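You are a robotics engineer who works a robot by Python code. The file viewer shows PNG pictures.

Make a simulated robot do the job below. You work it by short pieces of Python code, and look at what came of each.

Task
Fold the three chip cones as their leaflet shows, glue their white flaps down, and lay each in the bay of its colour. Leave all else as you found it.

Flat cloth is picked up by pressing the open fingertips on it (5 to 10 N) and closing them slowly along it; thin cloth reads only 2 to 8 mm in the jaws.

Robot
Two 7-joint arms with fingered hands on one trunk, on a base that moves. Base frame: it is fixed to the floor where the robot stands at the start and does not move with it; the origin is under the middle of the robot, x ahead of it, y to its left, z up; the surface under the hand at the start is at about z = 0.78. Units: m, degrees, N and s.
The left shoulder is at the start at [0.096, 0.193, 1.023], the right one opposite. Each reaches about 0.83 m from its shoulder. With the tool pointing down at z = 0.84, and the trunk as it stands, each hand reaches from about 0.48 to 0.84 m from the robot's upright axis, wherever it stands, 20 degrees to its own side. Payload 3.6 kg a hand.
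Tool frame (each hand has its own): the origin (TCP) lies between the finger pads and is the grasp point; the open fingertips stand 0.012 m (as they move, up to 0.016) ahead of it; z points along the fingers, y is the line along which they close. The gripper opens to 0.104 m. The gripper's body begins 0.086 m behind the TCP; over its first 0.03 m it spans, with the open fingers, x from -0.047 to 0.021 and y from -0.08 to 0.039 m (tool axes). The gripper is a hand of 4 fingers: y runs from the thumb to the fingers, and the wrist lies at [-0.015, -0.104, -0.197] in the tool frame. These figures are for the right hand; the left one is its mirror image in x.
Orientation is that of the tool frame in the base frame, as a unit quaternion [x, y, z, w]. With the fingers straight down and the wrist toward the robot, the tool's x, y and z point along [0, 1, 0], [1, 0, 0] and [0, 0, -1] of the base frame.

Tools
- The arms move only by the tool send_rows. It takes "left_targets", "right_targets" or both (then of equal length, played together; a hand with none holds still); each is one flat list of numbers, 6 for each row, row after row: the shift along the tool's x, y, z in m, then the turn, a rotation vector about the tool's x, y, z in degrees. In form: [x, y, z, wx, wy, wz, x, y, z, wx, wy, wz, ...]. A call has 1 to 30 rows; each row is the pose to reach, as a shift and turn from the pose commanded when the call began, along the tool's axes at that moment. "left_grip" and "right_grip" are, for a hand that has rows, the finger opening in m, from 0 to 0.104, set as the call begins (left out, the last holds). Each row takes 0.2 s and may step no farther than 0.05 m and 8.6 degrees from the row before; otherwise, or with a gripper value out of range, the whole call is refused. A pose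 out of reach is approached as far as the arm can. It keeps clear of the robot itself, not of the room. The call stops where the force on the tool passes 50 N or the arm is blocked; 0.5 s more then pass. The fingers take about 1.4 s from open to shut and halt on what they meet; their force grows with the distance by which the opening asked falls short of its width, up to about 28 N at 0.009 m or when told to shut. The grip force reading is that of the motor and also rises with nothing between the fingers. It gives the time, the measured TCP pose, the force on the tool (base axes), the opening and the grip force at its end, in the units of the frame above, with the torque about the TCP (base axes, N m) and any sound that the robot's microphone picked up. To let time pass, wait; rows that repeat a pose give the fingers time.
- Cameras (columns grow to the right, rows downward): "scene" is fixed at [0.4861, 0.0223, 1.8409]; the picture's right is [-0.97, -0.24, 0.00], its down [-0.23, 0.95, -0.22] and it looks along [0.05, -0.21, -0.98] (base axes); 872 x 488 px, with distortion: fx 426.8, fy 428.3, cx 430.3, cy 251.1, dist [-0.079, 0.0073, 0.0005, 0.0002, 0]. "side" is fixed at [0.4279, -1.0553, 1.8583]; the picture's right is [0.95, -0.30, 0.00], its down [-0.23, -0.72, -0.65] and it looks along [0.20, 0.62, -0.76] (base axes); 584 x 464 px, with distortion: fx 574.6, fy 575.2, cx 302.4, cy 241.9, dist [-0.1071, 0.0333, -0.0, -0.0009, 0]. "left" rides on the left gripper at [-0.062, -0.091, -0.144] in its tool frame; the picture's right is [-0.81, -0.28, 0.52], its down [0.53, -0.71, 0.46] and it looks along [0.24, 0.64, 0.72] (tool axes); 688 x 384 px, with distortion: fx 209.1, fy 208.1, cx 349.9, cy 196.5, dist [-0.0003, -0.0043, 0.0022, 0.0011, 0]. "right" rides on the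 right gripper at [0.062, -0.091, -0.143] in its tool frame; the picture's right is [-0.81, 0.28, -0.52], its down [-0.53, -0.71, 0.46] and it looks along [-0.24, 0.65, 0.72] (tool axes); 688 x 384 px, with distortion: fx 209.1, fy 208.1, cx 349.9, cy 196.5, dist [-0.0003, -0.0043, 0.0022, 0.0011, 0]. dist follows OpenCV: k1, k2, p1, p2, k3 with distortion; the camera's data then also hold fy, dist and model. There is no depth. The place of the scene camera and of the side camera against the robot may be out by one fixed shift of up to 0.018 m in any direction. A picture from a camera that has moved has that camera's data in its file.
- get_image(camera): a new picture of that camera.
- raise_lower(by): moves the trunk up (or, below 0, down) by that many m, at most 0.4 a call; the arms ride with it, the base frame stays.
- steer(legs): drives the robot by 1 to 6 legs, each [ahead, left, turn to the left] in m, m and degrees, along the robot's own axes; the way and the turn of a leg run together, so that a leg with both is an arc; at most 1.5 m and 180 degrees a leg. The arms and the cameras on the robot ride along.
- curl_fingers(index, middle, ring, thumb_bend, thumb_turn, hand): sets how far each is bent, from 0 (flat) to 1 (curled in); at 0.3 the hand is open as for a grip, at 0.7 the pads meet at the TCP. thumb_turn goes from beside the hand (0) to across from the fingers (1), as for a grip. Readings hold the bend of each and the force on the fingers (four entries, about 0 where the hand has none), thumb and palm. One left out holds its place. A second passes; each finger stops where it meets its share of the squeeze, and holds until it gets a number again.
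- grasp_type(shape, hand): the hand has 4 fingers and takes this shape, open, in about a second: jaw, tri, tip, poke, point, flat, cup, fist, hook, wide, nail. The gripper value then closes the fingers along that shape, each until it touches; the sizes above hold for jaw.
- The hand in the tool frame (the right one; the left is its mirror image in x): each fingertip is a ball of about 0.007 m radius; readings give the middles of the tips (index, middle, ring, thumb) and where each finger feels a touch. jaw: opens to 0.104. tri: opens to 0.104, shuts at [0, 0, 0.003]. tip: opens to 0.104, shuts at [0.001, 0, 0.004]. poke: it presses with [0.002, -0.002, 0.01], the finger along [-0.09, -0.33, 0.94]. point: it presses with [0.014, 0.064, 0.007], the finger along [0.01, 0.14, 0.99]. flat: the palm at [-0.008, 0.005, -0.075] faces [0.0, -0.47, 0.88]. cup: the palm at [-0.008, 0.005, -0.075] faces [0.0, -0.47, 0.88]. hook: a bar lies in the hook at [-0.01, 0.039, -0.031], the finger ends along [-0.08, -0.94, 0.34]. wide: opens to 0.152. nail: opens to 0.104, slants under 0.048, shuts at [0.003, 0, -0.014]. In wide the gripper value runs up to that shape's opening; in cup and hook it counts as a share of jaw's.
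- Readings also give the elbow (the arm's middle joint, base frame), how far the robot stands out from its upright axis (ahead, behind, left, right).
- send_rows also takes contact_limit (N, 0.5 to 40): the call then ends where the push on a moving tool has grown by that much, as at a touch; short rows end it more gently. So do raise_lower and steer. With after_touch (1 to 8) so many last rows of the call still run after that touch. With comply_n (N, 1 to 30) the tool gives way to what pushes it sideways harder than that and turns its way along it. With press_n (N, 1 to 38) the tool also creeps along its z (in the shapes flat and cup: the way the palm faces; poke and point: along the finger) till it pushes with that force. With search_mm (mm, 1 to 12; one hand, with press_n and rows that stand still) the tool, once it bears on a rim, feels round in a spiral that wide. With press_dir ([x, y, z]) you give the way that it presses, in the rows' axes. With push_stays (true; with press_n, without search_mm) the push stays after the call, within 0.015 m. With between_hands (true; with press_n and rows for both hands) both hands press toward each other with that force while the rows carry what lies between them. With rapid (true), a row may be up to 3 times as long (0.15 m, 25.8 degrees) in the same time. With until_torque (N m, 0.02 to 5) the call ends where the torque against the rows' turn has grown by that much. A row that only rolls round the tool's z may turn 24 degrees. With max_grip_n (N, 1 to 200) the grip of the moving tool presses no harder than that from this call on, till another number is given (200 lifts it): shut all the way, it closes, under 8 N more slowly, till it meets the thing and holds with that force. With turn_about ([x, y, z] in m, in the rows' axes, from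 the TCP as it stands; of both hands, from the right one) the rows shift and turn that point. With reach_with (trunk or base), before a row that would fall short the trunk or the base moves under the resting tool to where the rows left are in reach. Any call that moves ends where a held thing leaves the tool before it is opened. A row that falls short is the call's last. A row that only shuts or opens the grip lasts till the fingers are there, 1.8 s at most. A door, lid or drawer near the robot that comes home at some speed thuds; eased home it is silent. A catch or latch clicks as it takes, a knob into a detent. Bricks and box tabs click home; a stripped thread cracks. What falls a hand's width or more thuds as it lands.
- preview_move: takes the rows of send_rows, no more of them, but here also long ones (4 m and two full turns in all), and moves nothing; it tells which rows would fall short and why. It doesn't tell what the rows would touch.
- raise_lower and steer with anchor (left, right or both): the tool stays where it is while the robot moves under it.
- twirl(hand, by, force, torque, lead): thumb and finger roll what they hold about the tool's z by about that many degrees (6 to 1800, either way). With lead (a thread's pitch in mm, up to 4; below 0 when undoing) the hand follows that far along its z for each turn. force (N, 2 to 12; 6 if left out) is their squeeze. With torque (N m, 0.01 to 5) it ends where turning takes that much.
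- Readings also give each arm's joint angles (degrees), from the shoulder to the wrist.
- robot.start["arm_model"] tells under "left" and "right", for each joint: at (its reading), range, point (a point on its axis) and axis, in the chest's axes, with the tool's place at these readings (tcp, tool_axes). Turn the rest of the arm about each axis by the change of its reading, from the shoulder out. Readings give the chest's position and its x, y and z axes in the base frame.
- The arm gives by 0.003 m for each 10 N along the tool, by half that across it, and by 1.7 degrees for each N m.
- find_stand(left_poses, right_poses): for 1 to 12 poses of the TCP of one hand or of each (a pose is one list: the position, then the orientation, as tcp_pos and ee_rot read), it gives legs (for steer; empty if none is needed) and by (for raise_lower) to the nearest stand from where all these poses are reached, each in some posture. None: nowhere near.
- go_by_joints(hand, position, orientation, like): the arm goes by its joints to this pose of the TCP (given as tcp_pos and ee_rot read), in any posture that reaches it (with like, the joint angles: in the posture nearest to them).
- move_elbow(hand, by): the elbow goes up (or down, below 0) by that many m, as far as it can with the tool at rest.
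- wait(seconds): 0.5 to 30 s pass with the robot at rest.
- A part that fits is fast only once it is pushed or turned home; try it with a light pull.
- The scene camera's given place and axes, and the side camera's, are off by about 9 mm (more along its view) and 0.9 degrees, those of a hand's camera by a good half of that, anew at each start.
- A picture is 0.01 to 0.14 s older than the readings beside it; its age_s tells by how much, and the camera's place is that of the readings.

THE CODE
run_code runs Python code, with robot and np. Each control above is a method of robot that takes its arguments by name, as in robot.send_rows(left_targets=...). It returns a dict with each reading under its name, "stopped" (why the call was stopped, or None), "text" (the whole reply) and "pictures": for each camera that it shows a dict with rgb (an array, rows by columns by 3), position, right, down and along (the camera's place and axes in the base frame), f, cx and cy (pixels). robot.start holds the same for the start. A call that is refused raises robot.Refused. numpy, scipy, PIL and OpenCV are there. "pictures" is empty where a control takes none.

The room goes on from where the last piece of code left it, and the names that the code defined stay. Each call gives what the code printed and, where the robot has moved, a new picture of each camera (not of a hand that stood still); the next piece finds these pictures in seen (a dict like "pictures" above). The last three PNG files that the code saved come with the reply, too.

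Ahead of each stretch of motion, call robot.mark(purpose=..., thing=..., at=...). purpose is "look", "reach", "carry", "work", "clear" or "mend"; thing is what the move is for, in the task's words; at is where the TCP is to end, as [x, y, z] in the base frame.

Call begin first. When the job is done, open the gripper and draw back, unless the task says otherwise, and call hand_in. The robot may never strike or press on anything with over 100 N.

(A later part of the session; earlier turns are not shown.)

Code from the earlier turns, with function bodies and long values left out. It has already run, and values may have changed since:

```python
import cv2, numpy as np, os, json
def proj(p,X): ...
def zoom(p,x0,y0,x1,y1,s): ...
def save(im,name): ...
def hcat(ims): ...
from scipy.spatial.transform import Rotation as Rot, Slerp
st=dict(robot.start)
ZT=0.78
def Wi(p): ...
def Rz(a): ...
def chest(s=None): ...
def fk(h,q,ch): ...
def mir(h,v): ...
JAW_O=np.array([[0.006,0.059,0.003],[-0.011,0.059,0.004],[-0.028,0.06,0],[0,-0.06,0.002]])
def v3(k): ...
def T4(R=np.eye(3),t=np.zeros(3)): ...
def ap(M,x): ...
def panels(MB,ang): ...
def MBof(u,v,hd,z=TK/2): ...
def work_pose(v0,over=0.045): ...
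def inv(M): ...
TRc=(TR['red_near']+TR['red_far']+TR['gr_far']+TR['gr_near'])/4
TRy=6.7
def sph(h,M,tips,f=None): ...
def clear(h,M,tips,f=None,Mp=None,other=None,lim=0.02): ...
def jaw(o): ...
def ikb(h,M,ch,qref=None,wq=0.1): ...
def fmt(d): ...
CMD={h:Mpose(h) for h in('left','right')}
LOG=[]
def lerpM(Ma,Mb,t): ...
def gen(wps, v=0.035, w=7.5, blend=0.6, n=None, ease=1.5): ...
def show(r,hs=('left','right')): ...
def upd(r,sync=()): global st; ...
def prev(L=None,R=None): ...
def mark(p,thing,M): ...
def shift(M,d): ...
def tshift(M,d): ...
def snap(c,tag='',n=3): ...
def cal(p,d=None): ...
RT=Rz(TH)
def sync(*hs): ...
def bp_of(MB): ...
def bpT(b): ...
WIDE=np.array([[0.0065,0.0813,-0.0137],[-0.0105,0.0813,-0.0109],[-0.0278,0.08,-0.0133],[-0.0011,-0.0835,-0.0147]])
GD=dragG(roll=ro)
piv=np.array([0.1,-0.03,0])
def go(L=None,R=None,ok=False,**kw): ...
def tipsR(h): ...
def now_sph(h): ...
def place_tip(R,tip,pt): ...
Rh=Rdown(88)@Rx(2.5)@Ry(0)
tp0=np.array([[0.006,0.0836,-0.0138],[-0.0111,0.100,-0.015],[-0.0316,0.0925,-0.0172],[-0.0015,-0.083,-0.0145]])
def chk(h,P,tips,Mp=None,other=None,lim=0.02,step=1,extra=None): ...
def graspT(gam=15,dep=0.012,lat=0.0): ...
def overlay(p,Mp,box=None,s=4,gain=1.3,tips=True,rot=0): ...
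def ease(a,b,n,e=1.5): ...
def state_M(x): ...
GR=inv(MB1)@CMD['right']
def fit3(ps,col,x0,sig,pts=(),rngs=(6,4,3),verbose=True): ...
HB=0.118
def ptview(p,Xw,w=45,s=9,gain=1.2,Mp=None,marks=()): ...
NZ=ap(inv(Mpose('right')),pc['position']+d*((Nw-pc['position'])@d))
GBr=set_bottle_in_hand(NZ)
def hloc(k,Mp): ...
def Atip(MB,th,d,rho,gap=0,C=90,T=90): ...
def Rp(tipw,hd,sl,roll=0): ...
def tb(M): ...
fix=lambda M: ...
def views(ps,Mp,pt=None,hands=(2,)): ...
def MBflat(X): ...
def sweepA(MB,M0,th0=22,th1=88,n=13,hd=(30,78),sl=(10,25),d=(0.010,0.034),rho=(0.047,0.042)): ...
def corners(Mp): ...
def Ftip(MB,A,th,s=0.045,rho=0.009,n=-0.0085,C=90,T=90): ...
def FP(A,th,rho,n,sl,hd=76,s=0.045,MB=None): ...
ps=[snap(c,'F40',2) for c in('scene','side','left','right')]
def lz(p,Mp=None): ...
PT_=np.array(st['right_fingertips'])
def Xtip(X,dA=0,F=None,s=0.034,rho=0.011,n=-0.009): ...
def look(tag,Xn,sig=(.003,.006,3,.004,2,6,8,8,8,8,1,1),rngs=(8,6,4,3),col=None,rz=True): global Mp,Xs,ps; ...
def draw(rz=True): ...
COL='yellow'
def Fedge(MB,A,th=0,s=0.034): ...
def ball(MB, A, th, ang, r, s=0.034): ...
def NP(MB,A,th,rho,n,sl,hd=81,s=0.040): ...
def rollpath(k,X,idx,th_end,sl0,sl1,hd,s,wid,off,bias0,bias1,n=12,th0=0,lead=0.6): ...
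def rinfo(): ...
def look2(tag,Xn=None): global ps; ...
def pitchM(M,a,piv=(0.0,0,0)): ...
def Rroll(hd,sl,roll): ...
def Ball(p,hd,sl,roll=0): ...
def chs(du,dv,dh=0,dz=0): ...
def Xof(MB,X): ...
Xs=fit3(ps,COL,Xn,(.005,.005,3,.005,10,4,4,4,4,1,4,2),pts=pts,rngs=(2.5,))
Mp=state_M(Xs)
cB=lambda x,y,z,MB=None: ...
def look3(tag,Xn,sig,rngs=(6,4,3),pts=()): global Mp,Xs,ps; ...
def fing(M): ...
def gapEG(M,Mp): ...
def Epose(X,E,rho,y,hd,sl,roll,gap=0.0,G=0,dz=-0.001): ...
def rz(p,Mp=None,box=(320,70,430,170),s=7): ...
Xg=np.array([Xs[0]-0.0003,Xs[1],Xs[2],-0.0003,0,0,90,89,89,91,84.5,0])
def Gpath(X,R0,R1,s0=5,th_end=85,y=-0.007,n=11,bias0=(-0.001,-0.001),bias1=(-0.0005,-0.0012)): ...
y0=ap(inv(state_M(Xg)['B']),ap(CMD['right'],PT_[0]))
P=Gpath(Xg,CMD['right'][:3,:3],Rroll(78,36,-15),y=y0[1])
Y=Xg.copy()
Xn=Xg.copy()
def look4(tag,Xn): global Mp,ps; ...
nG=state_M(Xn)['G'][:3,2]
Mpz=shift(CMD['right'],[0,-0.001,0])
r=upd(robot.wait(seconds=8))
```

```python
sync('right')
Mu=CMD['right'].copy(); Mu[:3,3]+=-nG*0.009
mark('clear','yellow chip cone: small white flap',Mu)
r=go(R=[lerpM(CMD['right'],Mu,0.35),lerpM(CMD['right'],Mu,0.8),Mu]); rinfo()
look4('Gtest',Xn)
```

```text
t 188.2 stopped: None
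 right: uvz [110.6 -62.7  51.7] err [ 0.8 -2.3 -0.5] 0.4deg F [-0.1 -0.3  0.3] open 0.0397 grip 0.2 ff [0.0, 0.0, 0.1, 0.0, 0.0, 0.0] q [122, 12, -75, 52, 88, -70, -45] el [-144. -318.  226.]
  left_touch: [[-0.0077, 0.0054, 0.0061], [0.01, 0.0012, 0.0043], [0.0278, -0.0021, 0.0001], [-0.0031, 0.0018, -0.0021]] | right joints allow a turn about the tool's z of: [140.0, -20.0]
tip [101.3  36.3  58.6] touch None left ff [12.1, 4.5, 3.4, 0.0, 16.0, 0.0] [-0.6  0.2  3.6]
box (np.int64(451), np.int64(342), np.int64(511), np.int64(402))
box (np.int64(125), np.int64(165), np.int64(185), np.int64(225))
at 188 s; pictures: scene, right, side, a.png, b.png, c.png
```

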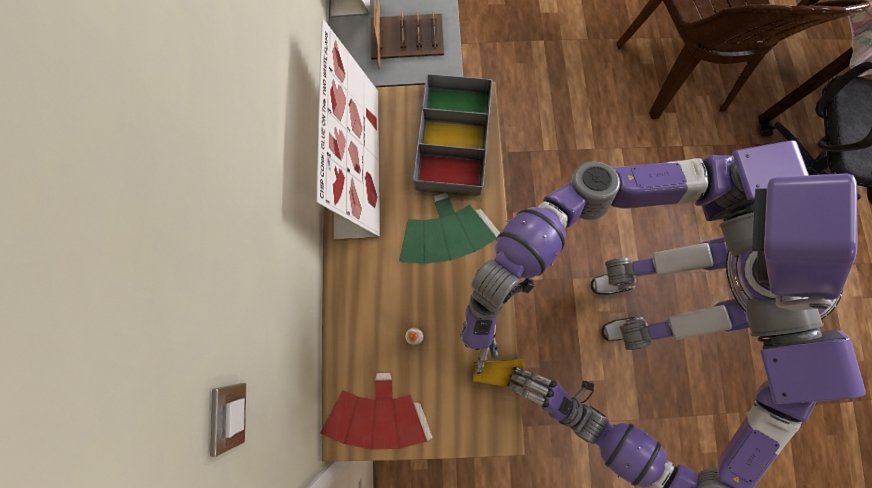

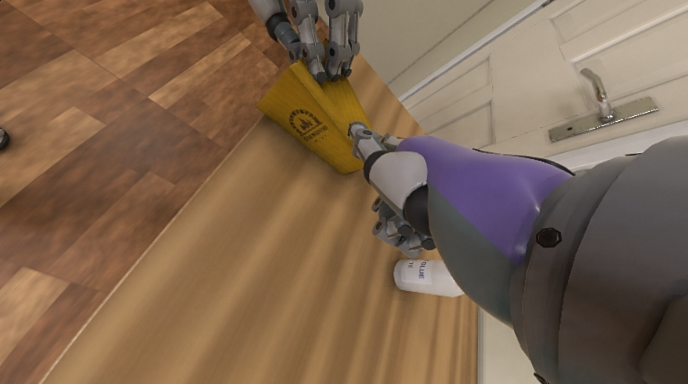

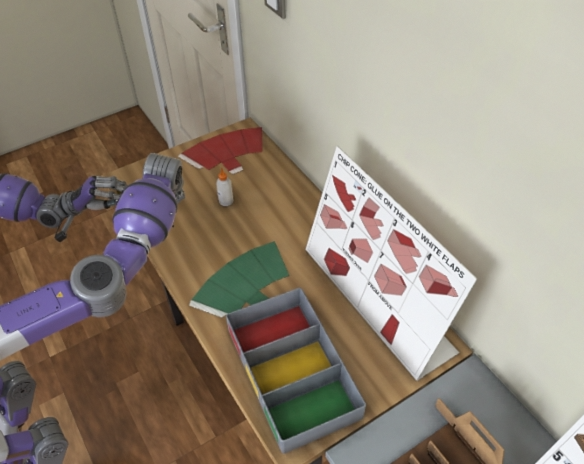

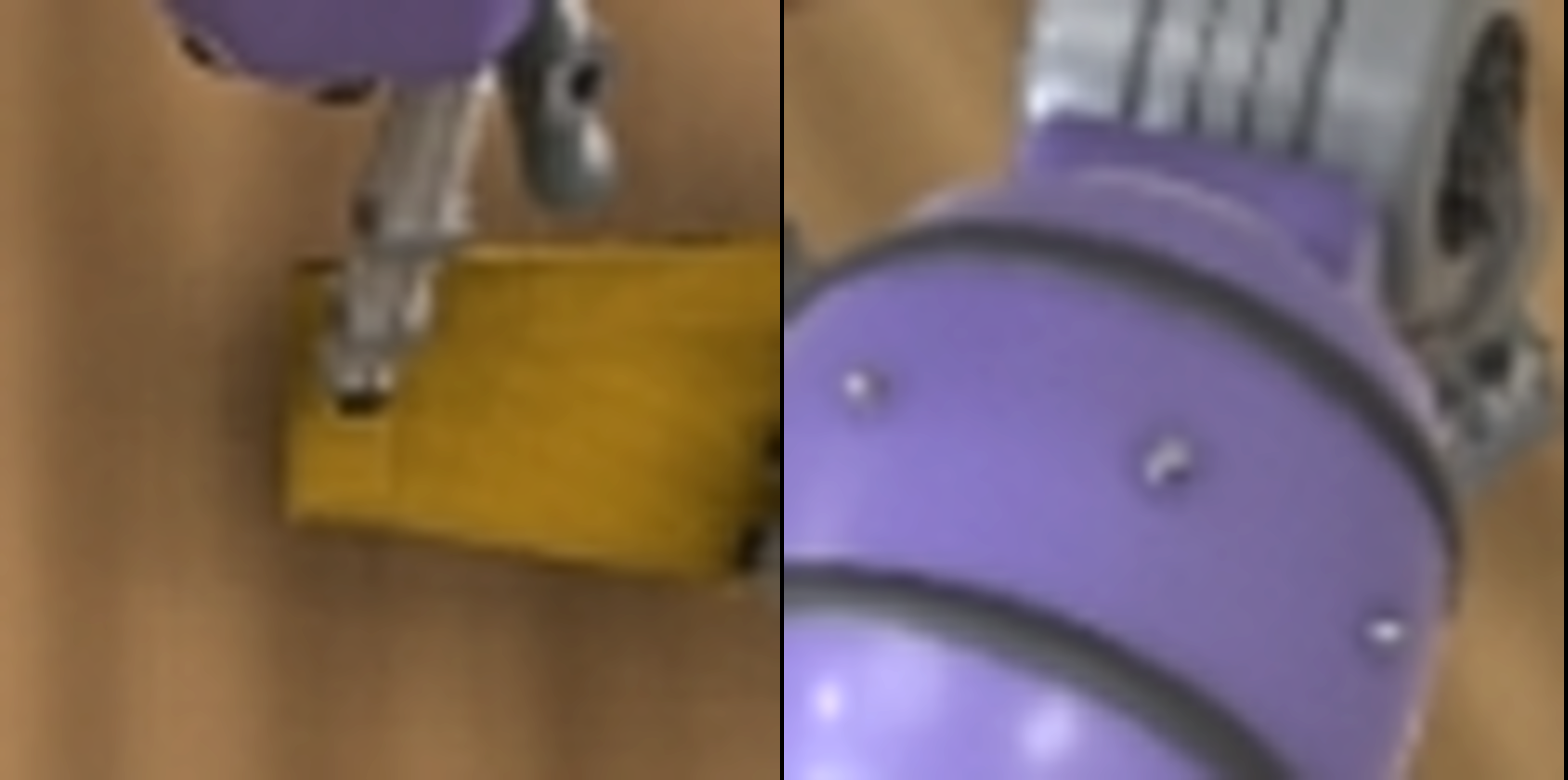

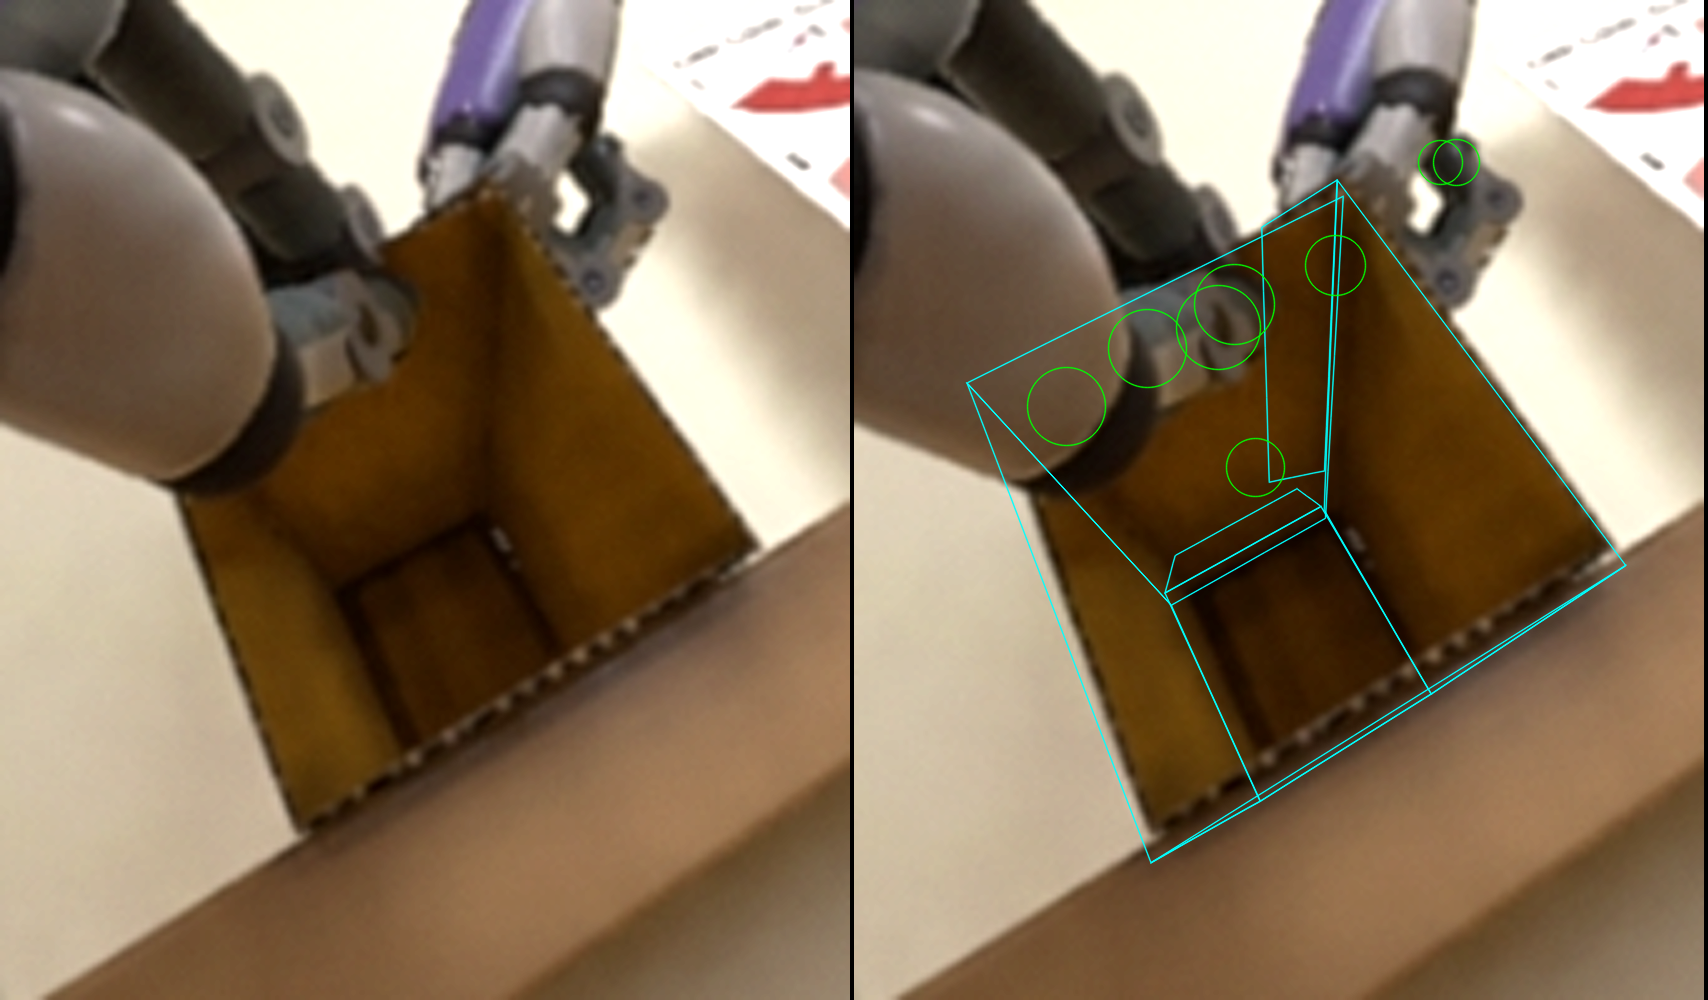

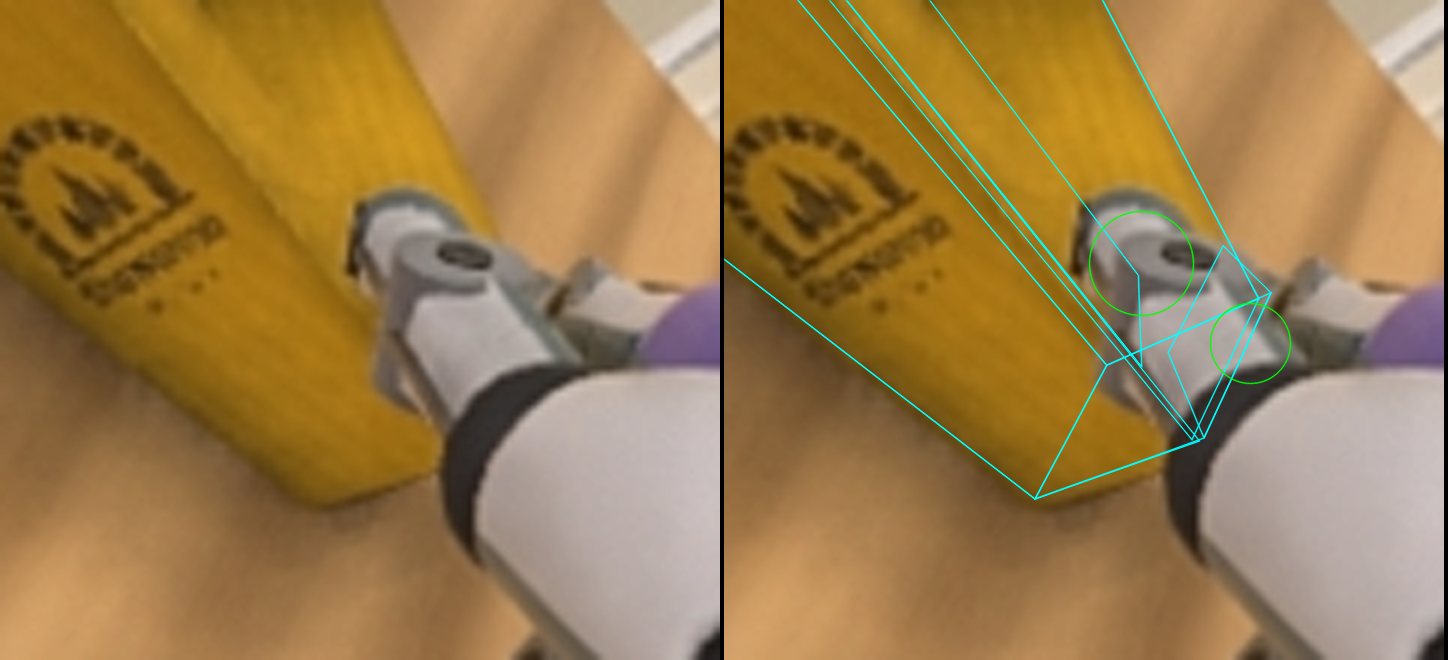

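```python
print('Rh',(RT.T@Rh).round(3),'tp0',tp0,'WIDE',WIDE,'piv',piv,'GD',GD,'GR',GR, 'GBr',GBr,'NZ',NZ,'HB',HB)
for l in LOG:
    if 'time_s' in l and l['time_s']<127:
        s=f"{l['time_s']:.0f} "
        for h in('left','right'):
            if h+'_tcp_pos' in l: s+=f"{h[0].upper()} {(Wi(l[h+'_tcp_pos'])*1e3).round().astype(int).tolist()} {np.round(l[h+'_joint angles']).astype(int).tolist()} {l[h+'_shape']} {l[h+'_opening']} | "
        print(s)
```

```text
Rh [[-0.999  0.035 -0.002]
 [ 0.035  0.998 -0.044]
 [ 0.    -0.044 -0.999]] tp0 [[ 0.006   0.0836 -0.0138]
 [-0.0111  0.1    -0.015 ]
 [-0.0316  0.0925 -0.0172]
 [-0.0015 -0.083  -0.0145]] WIDE [[ 0.0065  0.0813 -0.0137]
 [-0.0105  0.0813 -0.0109]
 [-0.0278  0.08   -0.0133]
 [-0.0011 -0.0835 -0.0147]] piv [ 0.1  -0.03  0.  ] GD [[-0.9953  0.0385  0.089   0.1064]
 [ 0.0399  0.9991  0.0144  0.0205]
 [-0.0883  0.0179 -0.9959 -0.0057]
 [ 0.      0.      0.      1.    ]] GR [[-0.9856  0.1694 -0.0022  0.0563]
 [ 0.1694  0.9851 -0.0286 -0.0941]
 [-0.0027 -0.0285 -0.9996 -0.0065]
 [ 0.      0.      0.      1.    ]] GBr [[ 0.009   0.3554  0.9347 -0.0423]
 [ 0.9889 -0.1417  0.0444 -0.0055]
 [ 0.1483  0.9239 -0.3528  0.0168]
 [ 0.      0.      0.      1.    ]] NZ [ 0.068  -0.0003 -0.0249] HB 0.118
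2 L [399, -69, 136] [119, 10, -55, 65, 41, -88, 41] jaw 0.0664 | R [12, -415, 145] [20, 76, 48, 124, 79, -89, 24] jaw 0.1036 | 
3 L [399, -74, 58] [112, 12, -59, 67, 38, -82, 44] jaw 0.0664 | R [12, -415, 145] [20, 76, 48, 124, 80, -89, 24] jaw 0.1036 | 
6 L [399, -74, 58] [112, 12, -59, 67, 38, -82, 44] jaw 0.0287 | R [12, -415, 145] [20, 76, 48, 124, 80, -89, 24] jaw 0.1036 | 
8 L [375, 114, 155] [112, 40, -46, 93, 53, -96, 36] jaw 0.0281 | R [12, -415, 145] [20, 76, 48, 124, 80, -89, 24] jaw 0.1036 | 
11 L [35, 145, 155] [112, 40, -46, 93, 53, -96, 36] jaw 0.0285 | R [-97, -481, 146] [20, 76, 48, 124, 80, -89, 24] jaw 0.1036 | 
14 L [35, 143, 156] [112, 40, -46, 93, 53, -96, 36] jaw 0.0285 | R [91, -106, 28] [100, 16, -52, 85, 30, -90, 47] jaw 0.1036 | 
16 L [34, 143, 156] [112, 40, -46, 93, 53, -96, 36] jaw 0.0285 | R [90, -103, 11] [98, 17, -52, 86, 28, -88, 48] jaw 0.1035 | 
21 L [34, 143, 156] [112, 40, -46, 93, 53, -96, 36] jaw 0.0292 | R [35, 22, 9] [107, 0, -50, 49, 78, -80, -51] jaw 0.094 | 
33 L [35, 143, 155] [112, 40, -46, 93, 53, -96, 36] jaw 0.0292 | R [104, -62, 14] [101, 12, -53, 76, 34, -80, 35] jaw 0.0993 | 
34 L [34, 143, 156] [112, 40, -46, 93, 53, -96, 36] jaw 0.0292 | R [102, -61, 12] [101, 12, -54, 76, 33, -80, 36] jaw 0.0988 | 
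35 L [35, 143, 155] [112, 40, -46, 93, 53, -96, 36] jaw 0.0292 | R [101, -62, 9] [101, 12, -54, 76, 33, -80, 36] wide 0.1496 | 
36 L [35, 143, 155] [112, 40, -46, 93, 53, -96, 36] jaw 0.0292 | R [126, -61, -3] [103, 6, -56, 66, 27, -79, 39] wide 0.151 | 
37 L [34, 143, 156] [112, 40, -46, 93, 53, -96, 36] jaw 0.0292 | R [126, -57, -7] [103, 6, -56, 65, 27, -78, 39] wide 0.1509 | 
38 L [34, 143, 156] [112, 40, -46, 93, 53, -96, 36] jaw 0.0292 | R [125, -57, -7] [103, 6, -56, 65, 27, -79, 39] fingers 0.1522 | 
41 L [34, 143, 156] [112, 40, -46, 93, 53, -96, 36] jaw 0.0292 | R [112, -18, -8] [104, 5, -55, 62, 41, -69, 11] fingers 0.1531 | 
42 L [35, 143, 155] [112, 40, -46, 93, 53, -96, 36] jaw 0.0292 | R [113, -19, -4] [103, 5, -55, 63, 39, -71, 15] fingers 0.1504 | 
43 L [35, 143, 155] [112, 40, -46, 93, 53, -96, 36] jaw 0.0292 | R [127, -44, -2] [104, 4, -54, 61, 30, -77, 31] fingers 0.1504 | 
44 L [34, 143, 156] [112, 40, -46, 93, 53, -96, 36] jaw 0.0292 | R [128, -45, -8] [104, 4, -55, 61, 29, -76, 31] fingers 0.1515 | 
47 L [34, 143, 156] [112, 40, -46, 93, 53, -96, 36] jaw 0.0292 | R [108, 4, -7] [104, 2, -54, 58, 44, -68, -2] fingers 0.1524 | 
50 L [34, 143, 156] [112, 40, -46, 93, 53, -96, 36] jaw 0.0292 | R [61, 42, -8] [105, -2, -50, 49, 67, -72, -49] fingers 0.1527 | 
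51 L [35, 143, 155] [112, 40, -46, 93, 53, -96, 36] jaw 0.0292 | R [59, 36, 0] [107, 0, -54, 51, 71, -72, -47] fingers 0.1505 | 
53 L [36, 145, 154] [112, 40, -46, 93, 53, -96, 36] jaw 0.0292 | R [17, -74, 1] [99, 18, -49, 76, 76, -83, -36] fingers 0.1505 | 
56 L [172, -57, 63] [117, 0, -51, 38, 52, -67, 0] jaw 0.0292 | R [17, -74, 1] [99, 18, -49, 76, 76, -83, -36] fingers 0.1505 | 
57 L [174, -56, 58] [117, 0, -51, 37, 52, -66, -1] jaw 0.0295 | R [17, -74, 1] [99, 18, -49, 76, 76, -83, -36] fingers 0.1505 | 
60 L [121, 26, 146] [112, 20, -41, 67, 57, -82, 24] jaw 0.0675 | R [17, -74, 1] [99, 18, -49, 76, 76, -83, -36] fingers 0.1505 | 
65 L [-69, 137, 0] [34, 0, 9, 135, 16, -82, 167] jaw 0.0353 | R [17, -74, 1] [99, 18, -49, 76, 76, -83, -36] fingers 0.1505 | 
67 L [-69, 137, 0] [34, 0, 10, 136, 16, -82, 167] jaw 0.0353 | R [17, -82, -3] [98, 19, -48, 77, 76, -82, -38] fingers 0.1501 | 
69 L [-27, 134, -2] [41, -1, 7, 128, 11, -81, 167] jaw 0.0353 | R [18, -83, -4] [98, 19, -48, 77, 76, -82, -38] fingers 0.1509 | 
70 L [-27, 134, -1] [41, -1, 7, 128, 12, -81, 167] jaw 0.0001 | R [18, -81, -4] [98, 19, -48, 77, 76, -82, -38] fingers 0.1504 | 
73 L [-27, 102, 72] [47, 6, -21, 131, -32, -87, 156] jaw 0.0001 | R [18, -81, -4] [98, 19, -48, 77, 76, -82, -38] fingers 0.15 | 
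77 L [-30, 13, 78] [57, 38, -58, 118, -80, -64, 123] jaw 0.0001 | R [18, -81, -4] [98, 19, -48, 77, 76, -82, -38] fingers 0.1504 | 
80 L [6, 45, 80] [64, 49, -58, 111, -84, -47, 155] jaw 0.0001 | R [20, -55, -4] [96, 18, -50, 84, 62, -78, -12] fingers 0.1502 | 
82 L [1, 36, 74] [66, 50, -60, 110, -91, -44, 152] jaw 0.0001 | R [19, -54, -2] [96, 18, -50, 84, 62, -78, -12] fingers 0.1506 | 
83 L [0, 36, 74] [66, 50, -60, 110, -91, -44, 152] jaw 0.0001 | R [0, -101, 8] [93, 26, -47, 94, 65, -81, -10] fingers 0.1506 | 
85 L [-1, 35, 64] [70, 54, -63, 108, -103, -38, 153] jaw 0.0001 | R [0, -101, 8] [93, 25, -47, 94, 65, -82, -10] fingers 0.1506 | 
86 L [-1, 35, 64] [70, 54, -63, 108, -103, -38, 153] jaw 0.0001 | R [15, -126, 55] [94, 29, -40, 95, 70, -82, -5] fingers 0.1502 | 
89 L [0, 35, 64] [70, 54, -63, 108, -103, -38, 153] jaw 0.0001 | R [148, -98, 60] [65, 6, -16, 94, 9, -41, 86] wide 0.071 | 
91 L [-1, 35, 64] [70, 54, -63, 108, -103, -38, 153] jaw 0.0001 | R [172, -51, 47] [72, 5, -25, 82, 0, -36, 100] wide 0.071 | 
93 L [-1, 35, 64] [70, 54, -63, 108, -103, -38, 153] jaw 0.0001 | R [171, -51, 47] [72, 5, -25, 82, 0, -36, 99] wide 0.0322 | 
94 L [0, 35, 64] [70, 54, -63, 108, -103, -38, 153] jaw 0.0001 | R [171, -51, 47] [72, 5, -25, 82, 0, -36, 99] wide 0.0311 | 
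99 L [0, 35, 64] [70, 54, -63, 108, -103, -38, 153] jaw 0.0001 | R [25, -53, 78] [108, 40, -92, 119, -13, -40, -2] wide 0.0306 | 
101 L [0, 35, 64] [70, 54, -63, 108, -103, -38, 153] jaw 0.0001 | R [31, -55, 69] [106, 40, -91, 117, -15, -38, -1] wide 0.0306 | 
104 L [0, 35, 64] [70, 54, -63, 108, -103, -38, 153] jaw 0.0001 | R [90, -44, 67] [108, 35, -90, 103, -14, -29, 0] wide 0.0314 | 
106 L [0, 35, 64] [70, 54, -63, 107, -103, -38, 153] jaw 0.0001 | R [183, 12, 79] [117, 16, -94, 74, 1, -27, -2] wide 0.0314 | 
110 L [0, 35, 64] [70, 54, -63, 107, -103, -38, 153] jaw 0.0001 | R [188, 30, 81] [118, 12, -95, 69, 2, -26, -1] wide 0.0312 | 
115 L [0, 35, 64] [70, 54, -63, 108, -103, -38, 153] jaw 0.0001 | R [252, -41, 58] [89, -1, -31, 56, -16, -35, 115] wide 0.0314 | 
116 L [-1, 35, 64] [70, 54, -63, 108, -103, -38, 153] jaw 0.0001 | R [251, -43, 45] [88, -1, -30, 54, -17, -33, 115] wide 0.0291 | 
122 L [0, 35, 64] [70, 54, -63, 108, -103, -38, 153] jaw 0.0001 | R [1, -160, 72] [105, 46, -59, 112, 65, -69, 22] wide 0.0691 | 
122 L [0, 35, 64] [70, 54, -63, 108, -103, -38, 153] jaw 0.0001 | R [2, -160, 72] [105, 46, -59, 112, 65, -69, 22] flat 0.096 | 
124 L [0, 35, 64] [70, 54, -63, 108, -103, -38, 153] jaw 0.0001 | R [2, -160, 72] [105, 46, -59, 112, 65, -69, 22] fingers 0.0388 | 
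126 L [0, 35, 64] [70, 54, -63, 108, -103, -38, 153] jaw 0.0001 | R [-71, -90, -75] [69, 39, -68, 126, -10, -61, 63] fingers 0.0381 |
at 188 s; pictures: none, as the robot has not moved
```

```python
def wide(o): return JAW_O+(WIDE-JAW_O)*(o-0.104)/0.048 if o>0.104 else jaw(o)
def cone_grasp(MB,tilt=9):
    # tool y along the cone's axis, finger side tilted down; fingers on the bottom panel, thumb on the mouth's top edge
    y=np.array([np.cos(np.radians(tilt)),0,-np.sin(np.radians(tilt))]); z=np.array([-np.sin(np.radians(tilt)),0,-np.cos(np.radians(tilt))]); R=np.c_[np.cross(y,z),y,z]
    f=np.array([0.1252,0,0.036]); return MB@T4(R,f-R@np.array([-0.0105,0.064,0.001]))
ANG=dict(C=89.4,T=89.4,A=89.4,F=90,E=84.5,G=84)
MBy=MBof(-0.009,0.0545,-4.0,0.001); Mg=cone_grasp(MBy); Mpy=panels(MBy,ANG)
print(tb(Mg),(ap(inv(MBy)@Mg,wide(0.115))*1e3).round(1))
print('open',fmt(clear('right',Mg,wide(0.14),Mp=Mpy)))
def bay(col):
    a={'red':('red_near','red_far'),'yellow':None,'green':None}
    k={'red':1,'yellow':0,'green':-1}[col]; R=Rz(TRy); return T4(R,np.array([TRc[0],TRc[1],ZT])+R@[0,k*0.1005,0])
for c in('red','yellow','green'):
    Mb_=bay(c)@T4(t=[-0.072,0,0.005]); Mt=cone_grasp(Mb_); q,m=ikb('right',Mt,chest(),np.array(st['right_joint angles'])); print(c,tb(bay(c)),tb(Mt),m,None if q is None else q.round(), ikb('right',shift(Mt,[0,0,0.08]),chest())[1])
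pS=snap('scene','tray',3); pD=snap('side','tray',3)
def traydraw(p,box,s):
    pc=cal(p); im=np.ascontiguousarray(zoom(p,*box,s))
    for c in('red','yellow','green'):
        for z,hw,hl,colr in((0.061,0.0503,0.086,(255,255,0)),(0.003,0.049,0.084,(0,255,255))):
            uv=(proj(pc,ap(bay(c),[[-hl,-hw,z],[hl,-hw,z],[hl,hw,z],[-hl,hw,z]]))-box[:2]+.5)*s; cv2.polylines(im,[(uv*4).astype(np.int32)],True,colr,1,cv2.LINE_AA,2)
    return im
save(hcat([traydraw(pS,(400,65,510,200),7),traydraw(pD,(215,280,375,460),5)]),'a.png')
```

```text
[53.7 60.6 48. ] [[125.6  16.6  37.8]
 [125.4  -0.4  36.4]
 [126.4 -17.5  39.9]
 [ -2.2  10.2  59. ]]
open C:13(idx7) T:12(th7) A:12(ring7) E:12(ring7) G:12(ring7)
red [ 139.5 -459.3    0. ] [ 131.3 -447.4   52. ] 40.594190286775316 [120.  53. -73.  69.  68. -74.  31.] 26.596678911091033
yellow [ 124.6 -558.7    0. ] [ 116.4 -546.8   52. ] 44.816003840218 [121.  60. -75.  61.  75. -70.  16.] 29.51192751857853
green [ 109.8 -658.1    0. ] [ 101.6 -646.2   52. ] 38.886842138916336 [123.  60. -75.  41.  82. -68.  -5.] 31.859350596409286
at 188 s; pictures: a.png
```

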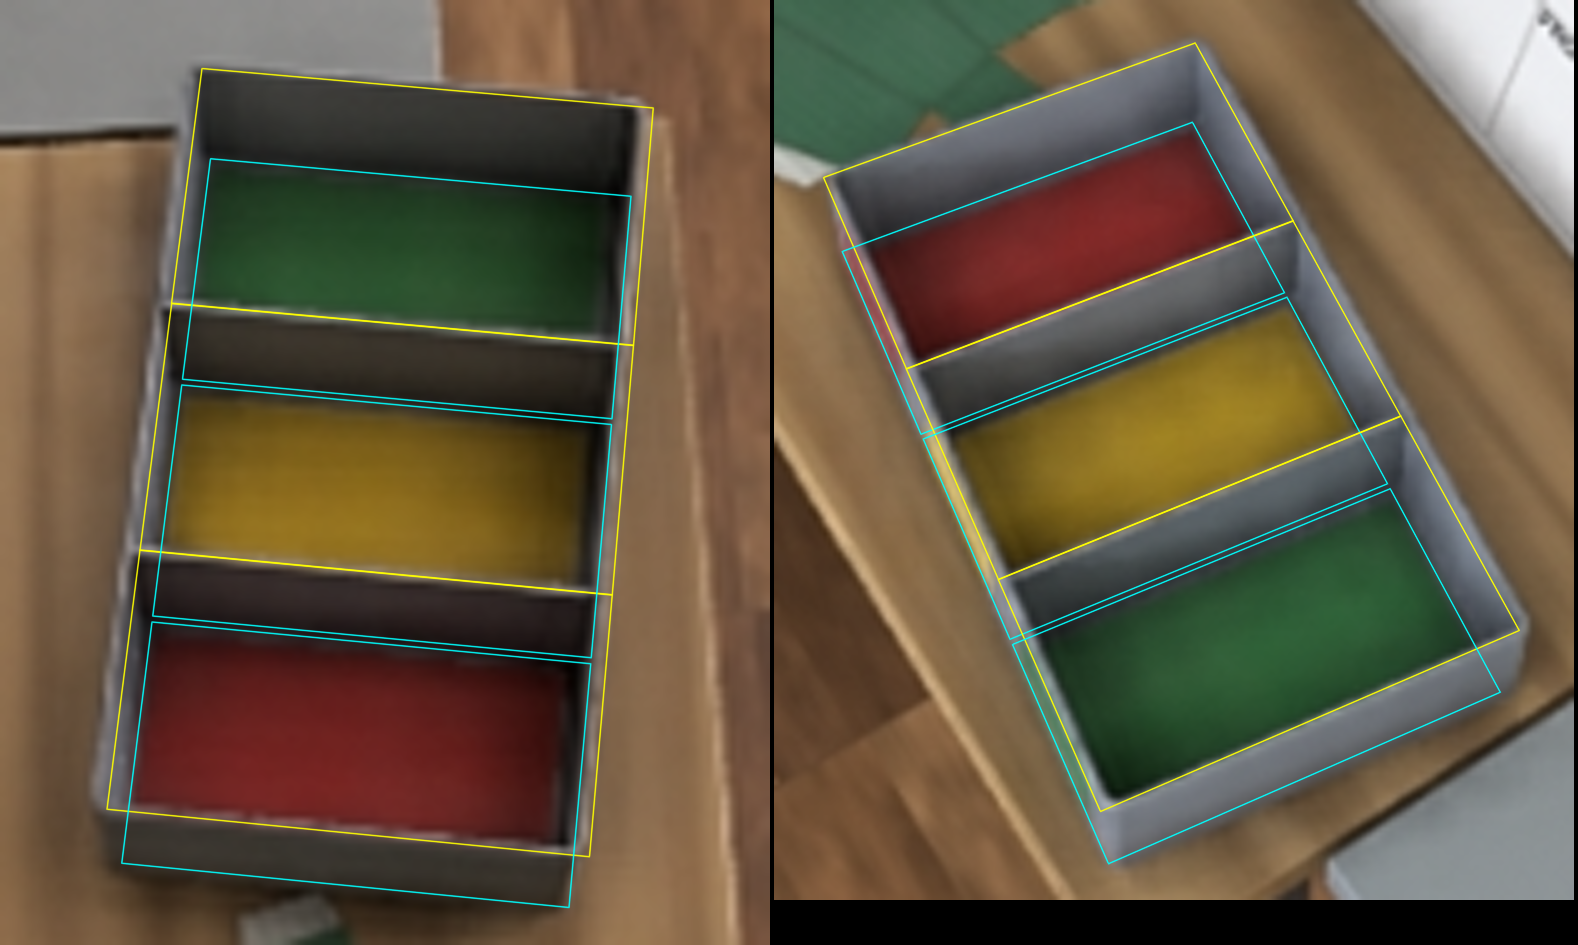

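```python
sync()
GT=graspT(15,0.012); MBt=work_pose(0.045,0.050); print(bpT(bp_of(MBt)))
Lpre=tshift(MBt@GT,[0,0,-0.042]); print(tb(Lpre))
def Lback(Lc):
    wl=[Lc,tshift(Lc,[0,0,-0.035])]+[tshift(panels(MBt,dict(C=C,T=T))['T']@GT,[0,0,-b]) for C,T,b in((80,45,0.035),(55,10,0.04))]+[Lpre]
    return [Lc,Lc]+gen(wl,v=0.02,w=8)
PL=Lback(CMD['left']); n=len(PL); print(n,[tb(M).round().tolist() for M in PL[::2]])
Mab=shift(Mg,[0,0,0.06]); Rc=CMD['right']
PR=gen([Rc,shift(lerpM(Rc,Mab,0.1),[0.003,-0.003,0.035]),shift(lerpM(Rc,Mab,0.55),[0.02,-0.01,0.045]),Mab],n=n-3)
PR=PR+[PR[-1]]*3
QL=chk('left',PL,mir('left',jaw(0.03))*[-1,1,1],Mp=Mpy)
chk('right',PR,tipsR('right'),Mp=Mpy,other=[sph('left',M,jaw(0.03),fk('left',q,chest())) for M,q in zip(PL,QL)]); prev(L=PL,R=PR);
```

```text
[-46.8  11.9   6.4]
[-64.1 139.5   0.8]
30 [[15.0, 51.0, 61.0], [10.0, 54.0, 62.0], [-17.0, 65.0, 69.0], [-27.0, 60.0, 74.0], [-37.0, 54.0, 79.0], [-46.0, 50.0, 83.0], [-53.0, 51.0, 86.0], [-58.0, 57.0, 86.0], [-60.0, 68.0, 85.0], [-61.0, 81.0, 81.0], [-62.0, 94.0, 72.0], [-63.0, 106.0, 59.0], [-63.0, 116.0, 42.0], [-64.0, 127.0, 23.0], [-64.0, 138.0, 4.0]]
left 30 rows margin 5 maxstep 7 (array([  92.,   57.,  -89.,   99., -107.,  -49.,  165.]), array([ 36.,  -5.,  12., 135.,  15., -83., 161.]))
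    C:12(th5@0) T:11(idx7@0) A:16(idx7@0) F:8(idx7@0)
right 30 rows margin 11 maxstep 5 (array([123.,  12., -75.,  53.,  87., -70., -43.]), array([135., -12., -88.,  44.,  70., -85.,  67.]))
    T:12(idx7@0) A:14(idx7@0) F:16(idx7@0) E:11(idx7@0) G:9(idx7@0)
preview: every row is in reach
left fingertips at the last pose, as now bent (base frame): [[0.214, 0.126, 0.773], [0.217, 0.109, 0.773], [0.218, 0.091, 0.776], [0.209, 0.123, 0.779]]
right fingertips at the last pose, as now bent (base frame): [[0.438, 0.105, 0.897], [0.348, 0.064, 0.946], [0.349, 0.049, 0.951], [0.399, 0.127, 0.927]]
at 188 s; pictures: scene, side
```

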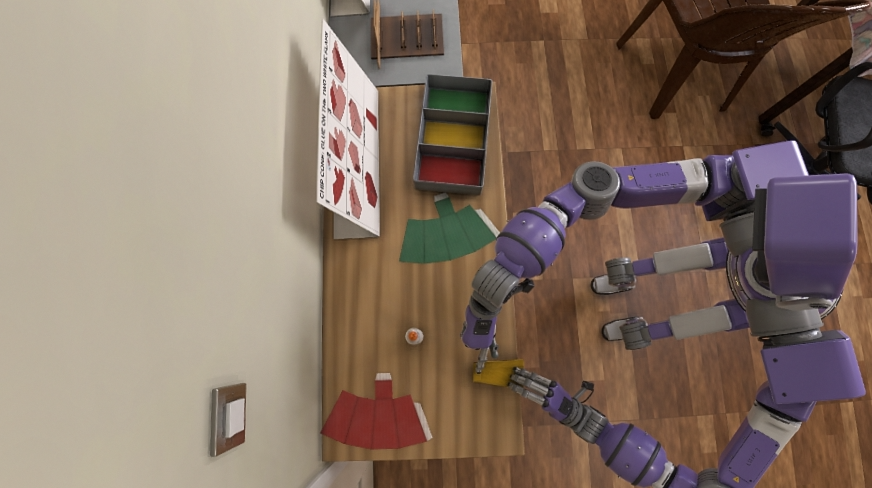

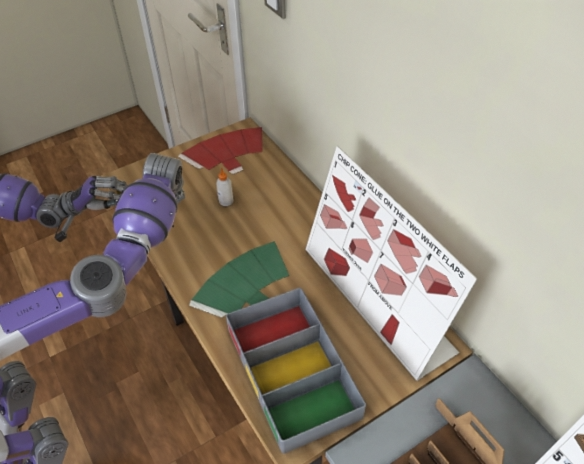

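```python
mark('reach','yellow chip cone',Mg)
r=go(L=PL,R=PR,left_grip=0.034)
r=upd(robot.grasp_type(shape='wide',hand='right')); show(r,['right']); print(st['right_fingertips'])
ps=[snap(c,'cone',2) for c in('scene','side','right')]
Xn=np.array([-0.009,0.0545,-4,0.001,0,0,89.4,89.4,89.4,90,84.5,84])
Xs=fit3(ps,COL,Xn,(.004,.004,3,.0005,.3,.3,2,2,2,1,1,1),rngs=(6,4,3)); Mp=state_M(Xs)
c=ap(Mp['B'],[0.06,0,0.03]); save(hcat([ptview(ps[0],c,40,10),ptview(ps[1],c,40,10)]),'a.png'); save(hcat([ptview(ps[0],c,40,10,Mp=Mp),ptview(ps[1],c,40,10,Mp=Mp)]),'b.png'); save(overlay(ps[2],Mp,None,2),'c.png')
```

```text
t 194.7 stopped: None
 left: uvz [-65.1 139.5  -1.2] err [-0.9 -0.  -2. ] 0.5deg F [-0.  -0.4  0. ] open 0.0346 grip 0.1 ff [0.1, 0.0, 0.0, 0.0, 0.1, 0.0] q [35, 5, 7, 134, 17, -81, 171] el [-492.   88.  -71.]
 right: uvz [ 52.2  60.8 107.3] err [-1.5  0.1 -0.7] 0.3deg F [-0.   1.  -0.4] open 0.0394 grip 0.0 ff [0.0, 0.0, 0.0, 0.0, 0.1, 0.0] q [135, -12, -87, 44, 68, -85, 68] el [-173. -193.  287.]
  left joints allow a turn about the tool's z of: [350.0, -50.0] | right joints allow a turn about the tool's z of: [10.0, -80.0]
t 195.6 stopped: None
 right: uvz [ 52.2  60.9 107.4] err [-1.5  0.2 -0.6] 0.3deg F [-0.2  0.8  0.4] open 0.1278 grip 0.2 ff [0.0, 0.0, 0.0, 0.0, 0.0, 0.0] q [135, -12, -87, 45, 68, -85, 68] el [-173. -193.  287.]
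[[0.0064, 0.0828, -0.0146], [-0.0112, 0.0805, -0.0127], [-0.027, 0.0739, -0.0112], [0.0105, -0.077, -0.0081]]
fit n 178 u,v,z mm [-11.2  53.    0.9] hd,pitch,roll [-4.3  0.  -0. ] {'C': 88.4, 'T': 89.5, 'A': 87.5, 'F': 90.0, 'E': 84.8, 'G': 84.0}
box (np.int64(459), np.int64(332), np.int64(539), np.int64(412))
box (np.int64(100), np.int64(161), np.int64(180), np.int64(241))
box (np.int64(459), np.int64(332), np.int64(539), np.int64(412))
box (np.int64(100), np.int64(161), np.int64(180), np.int64(241))
at 196 s; pictures: scene, right, left, side, a.png, b.png, c.png
```

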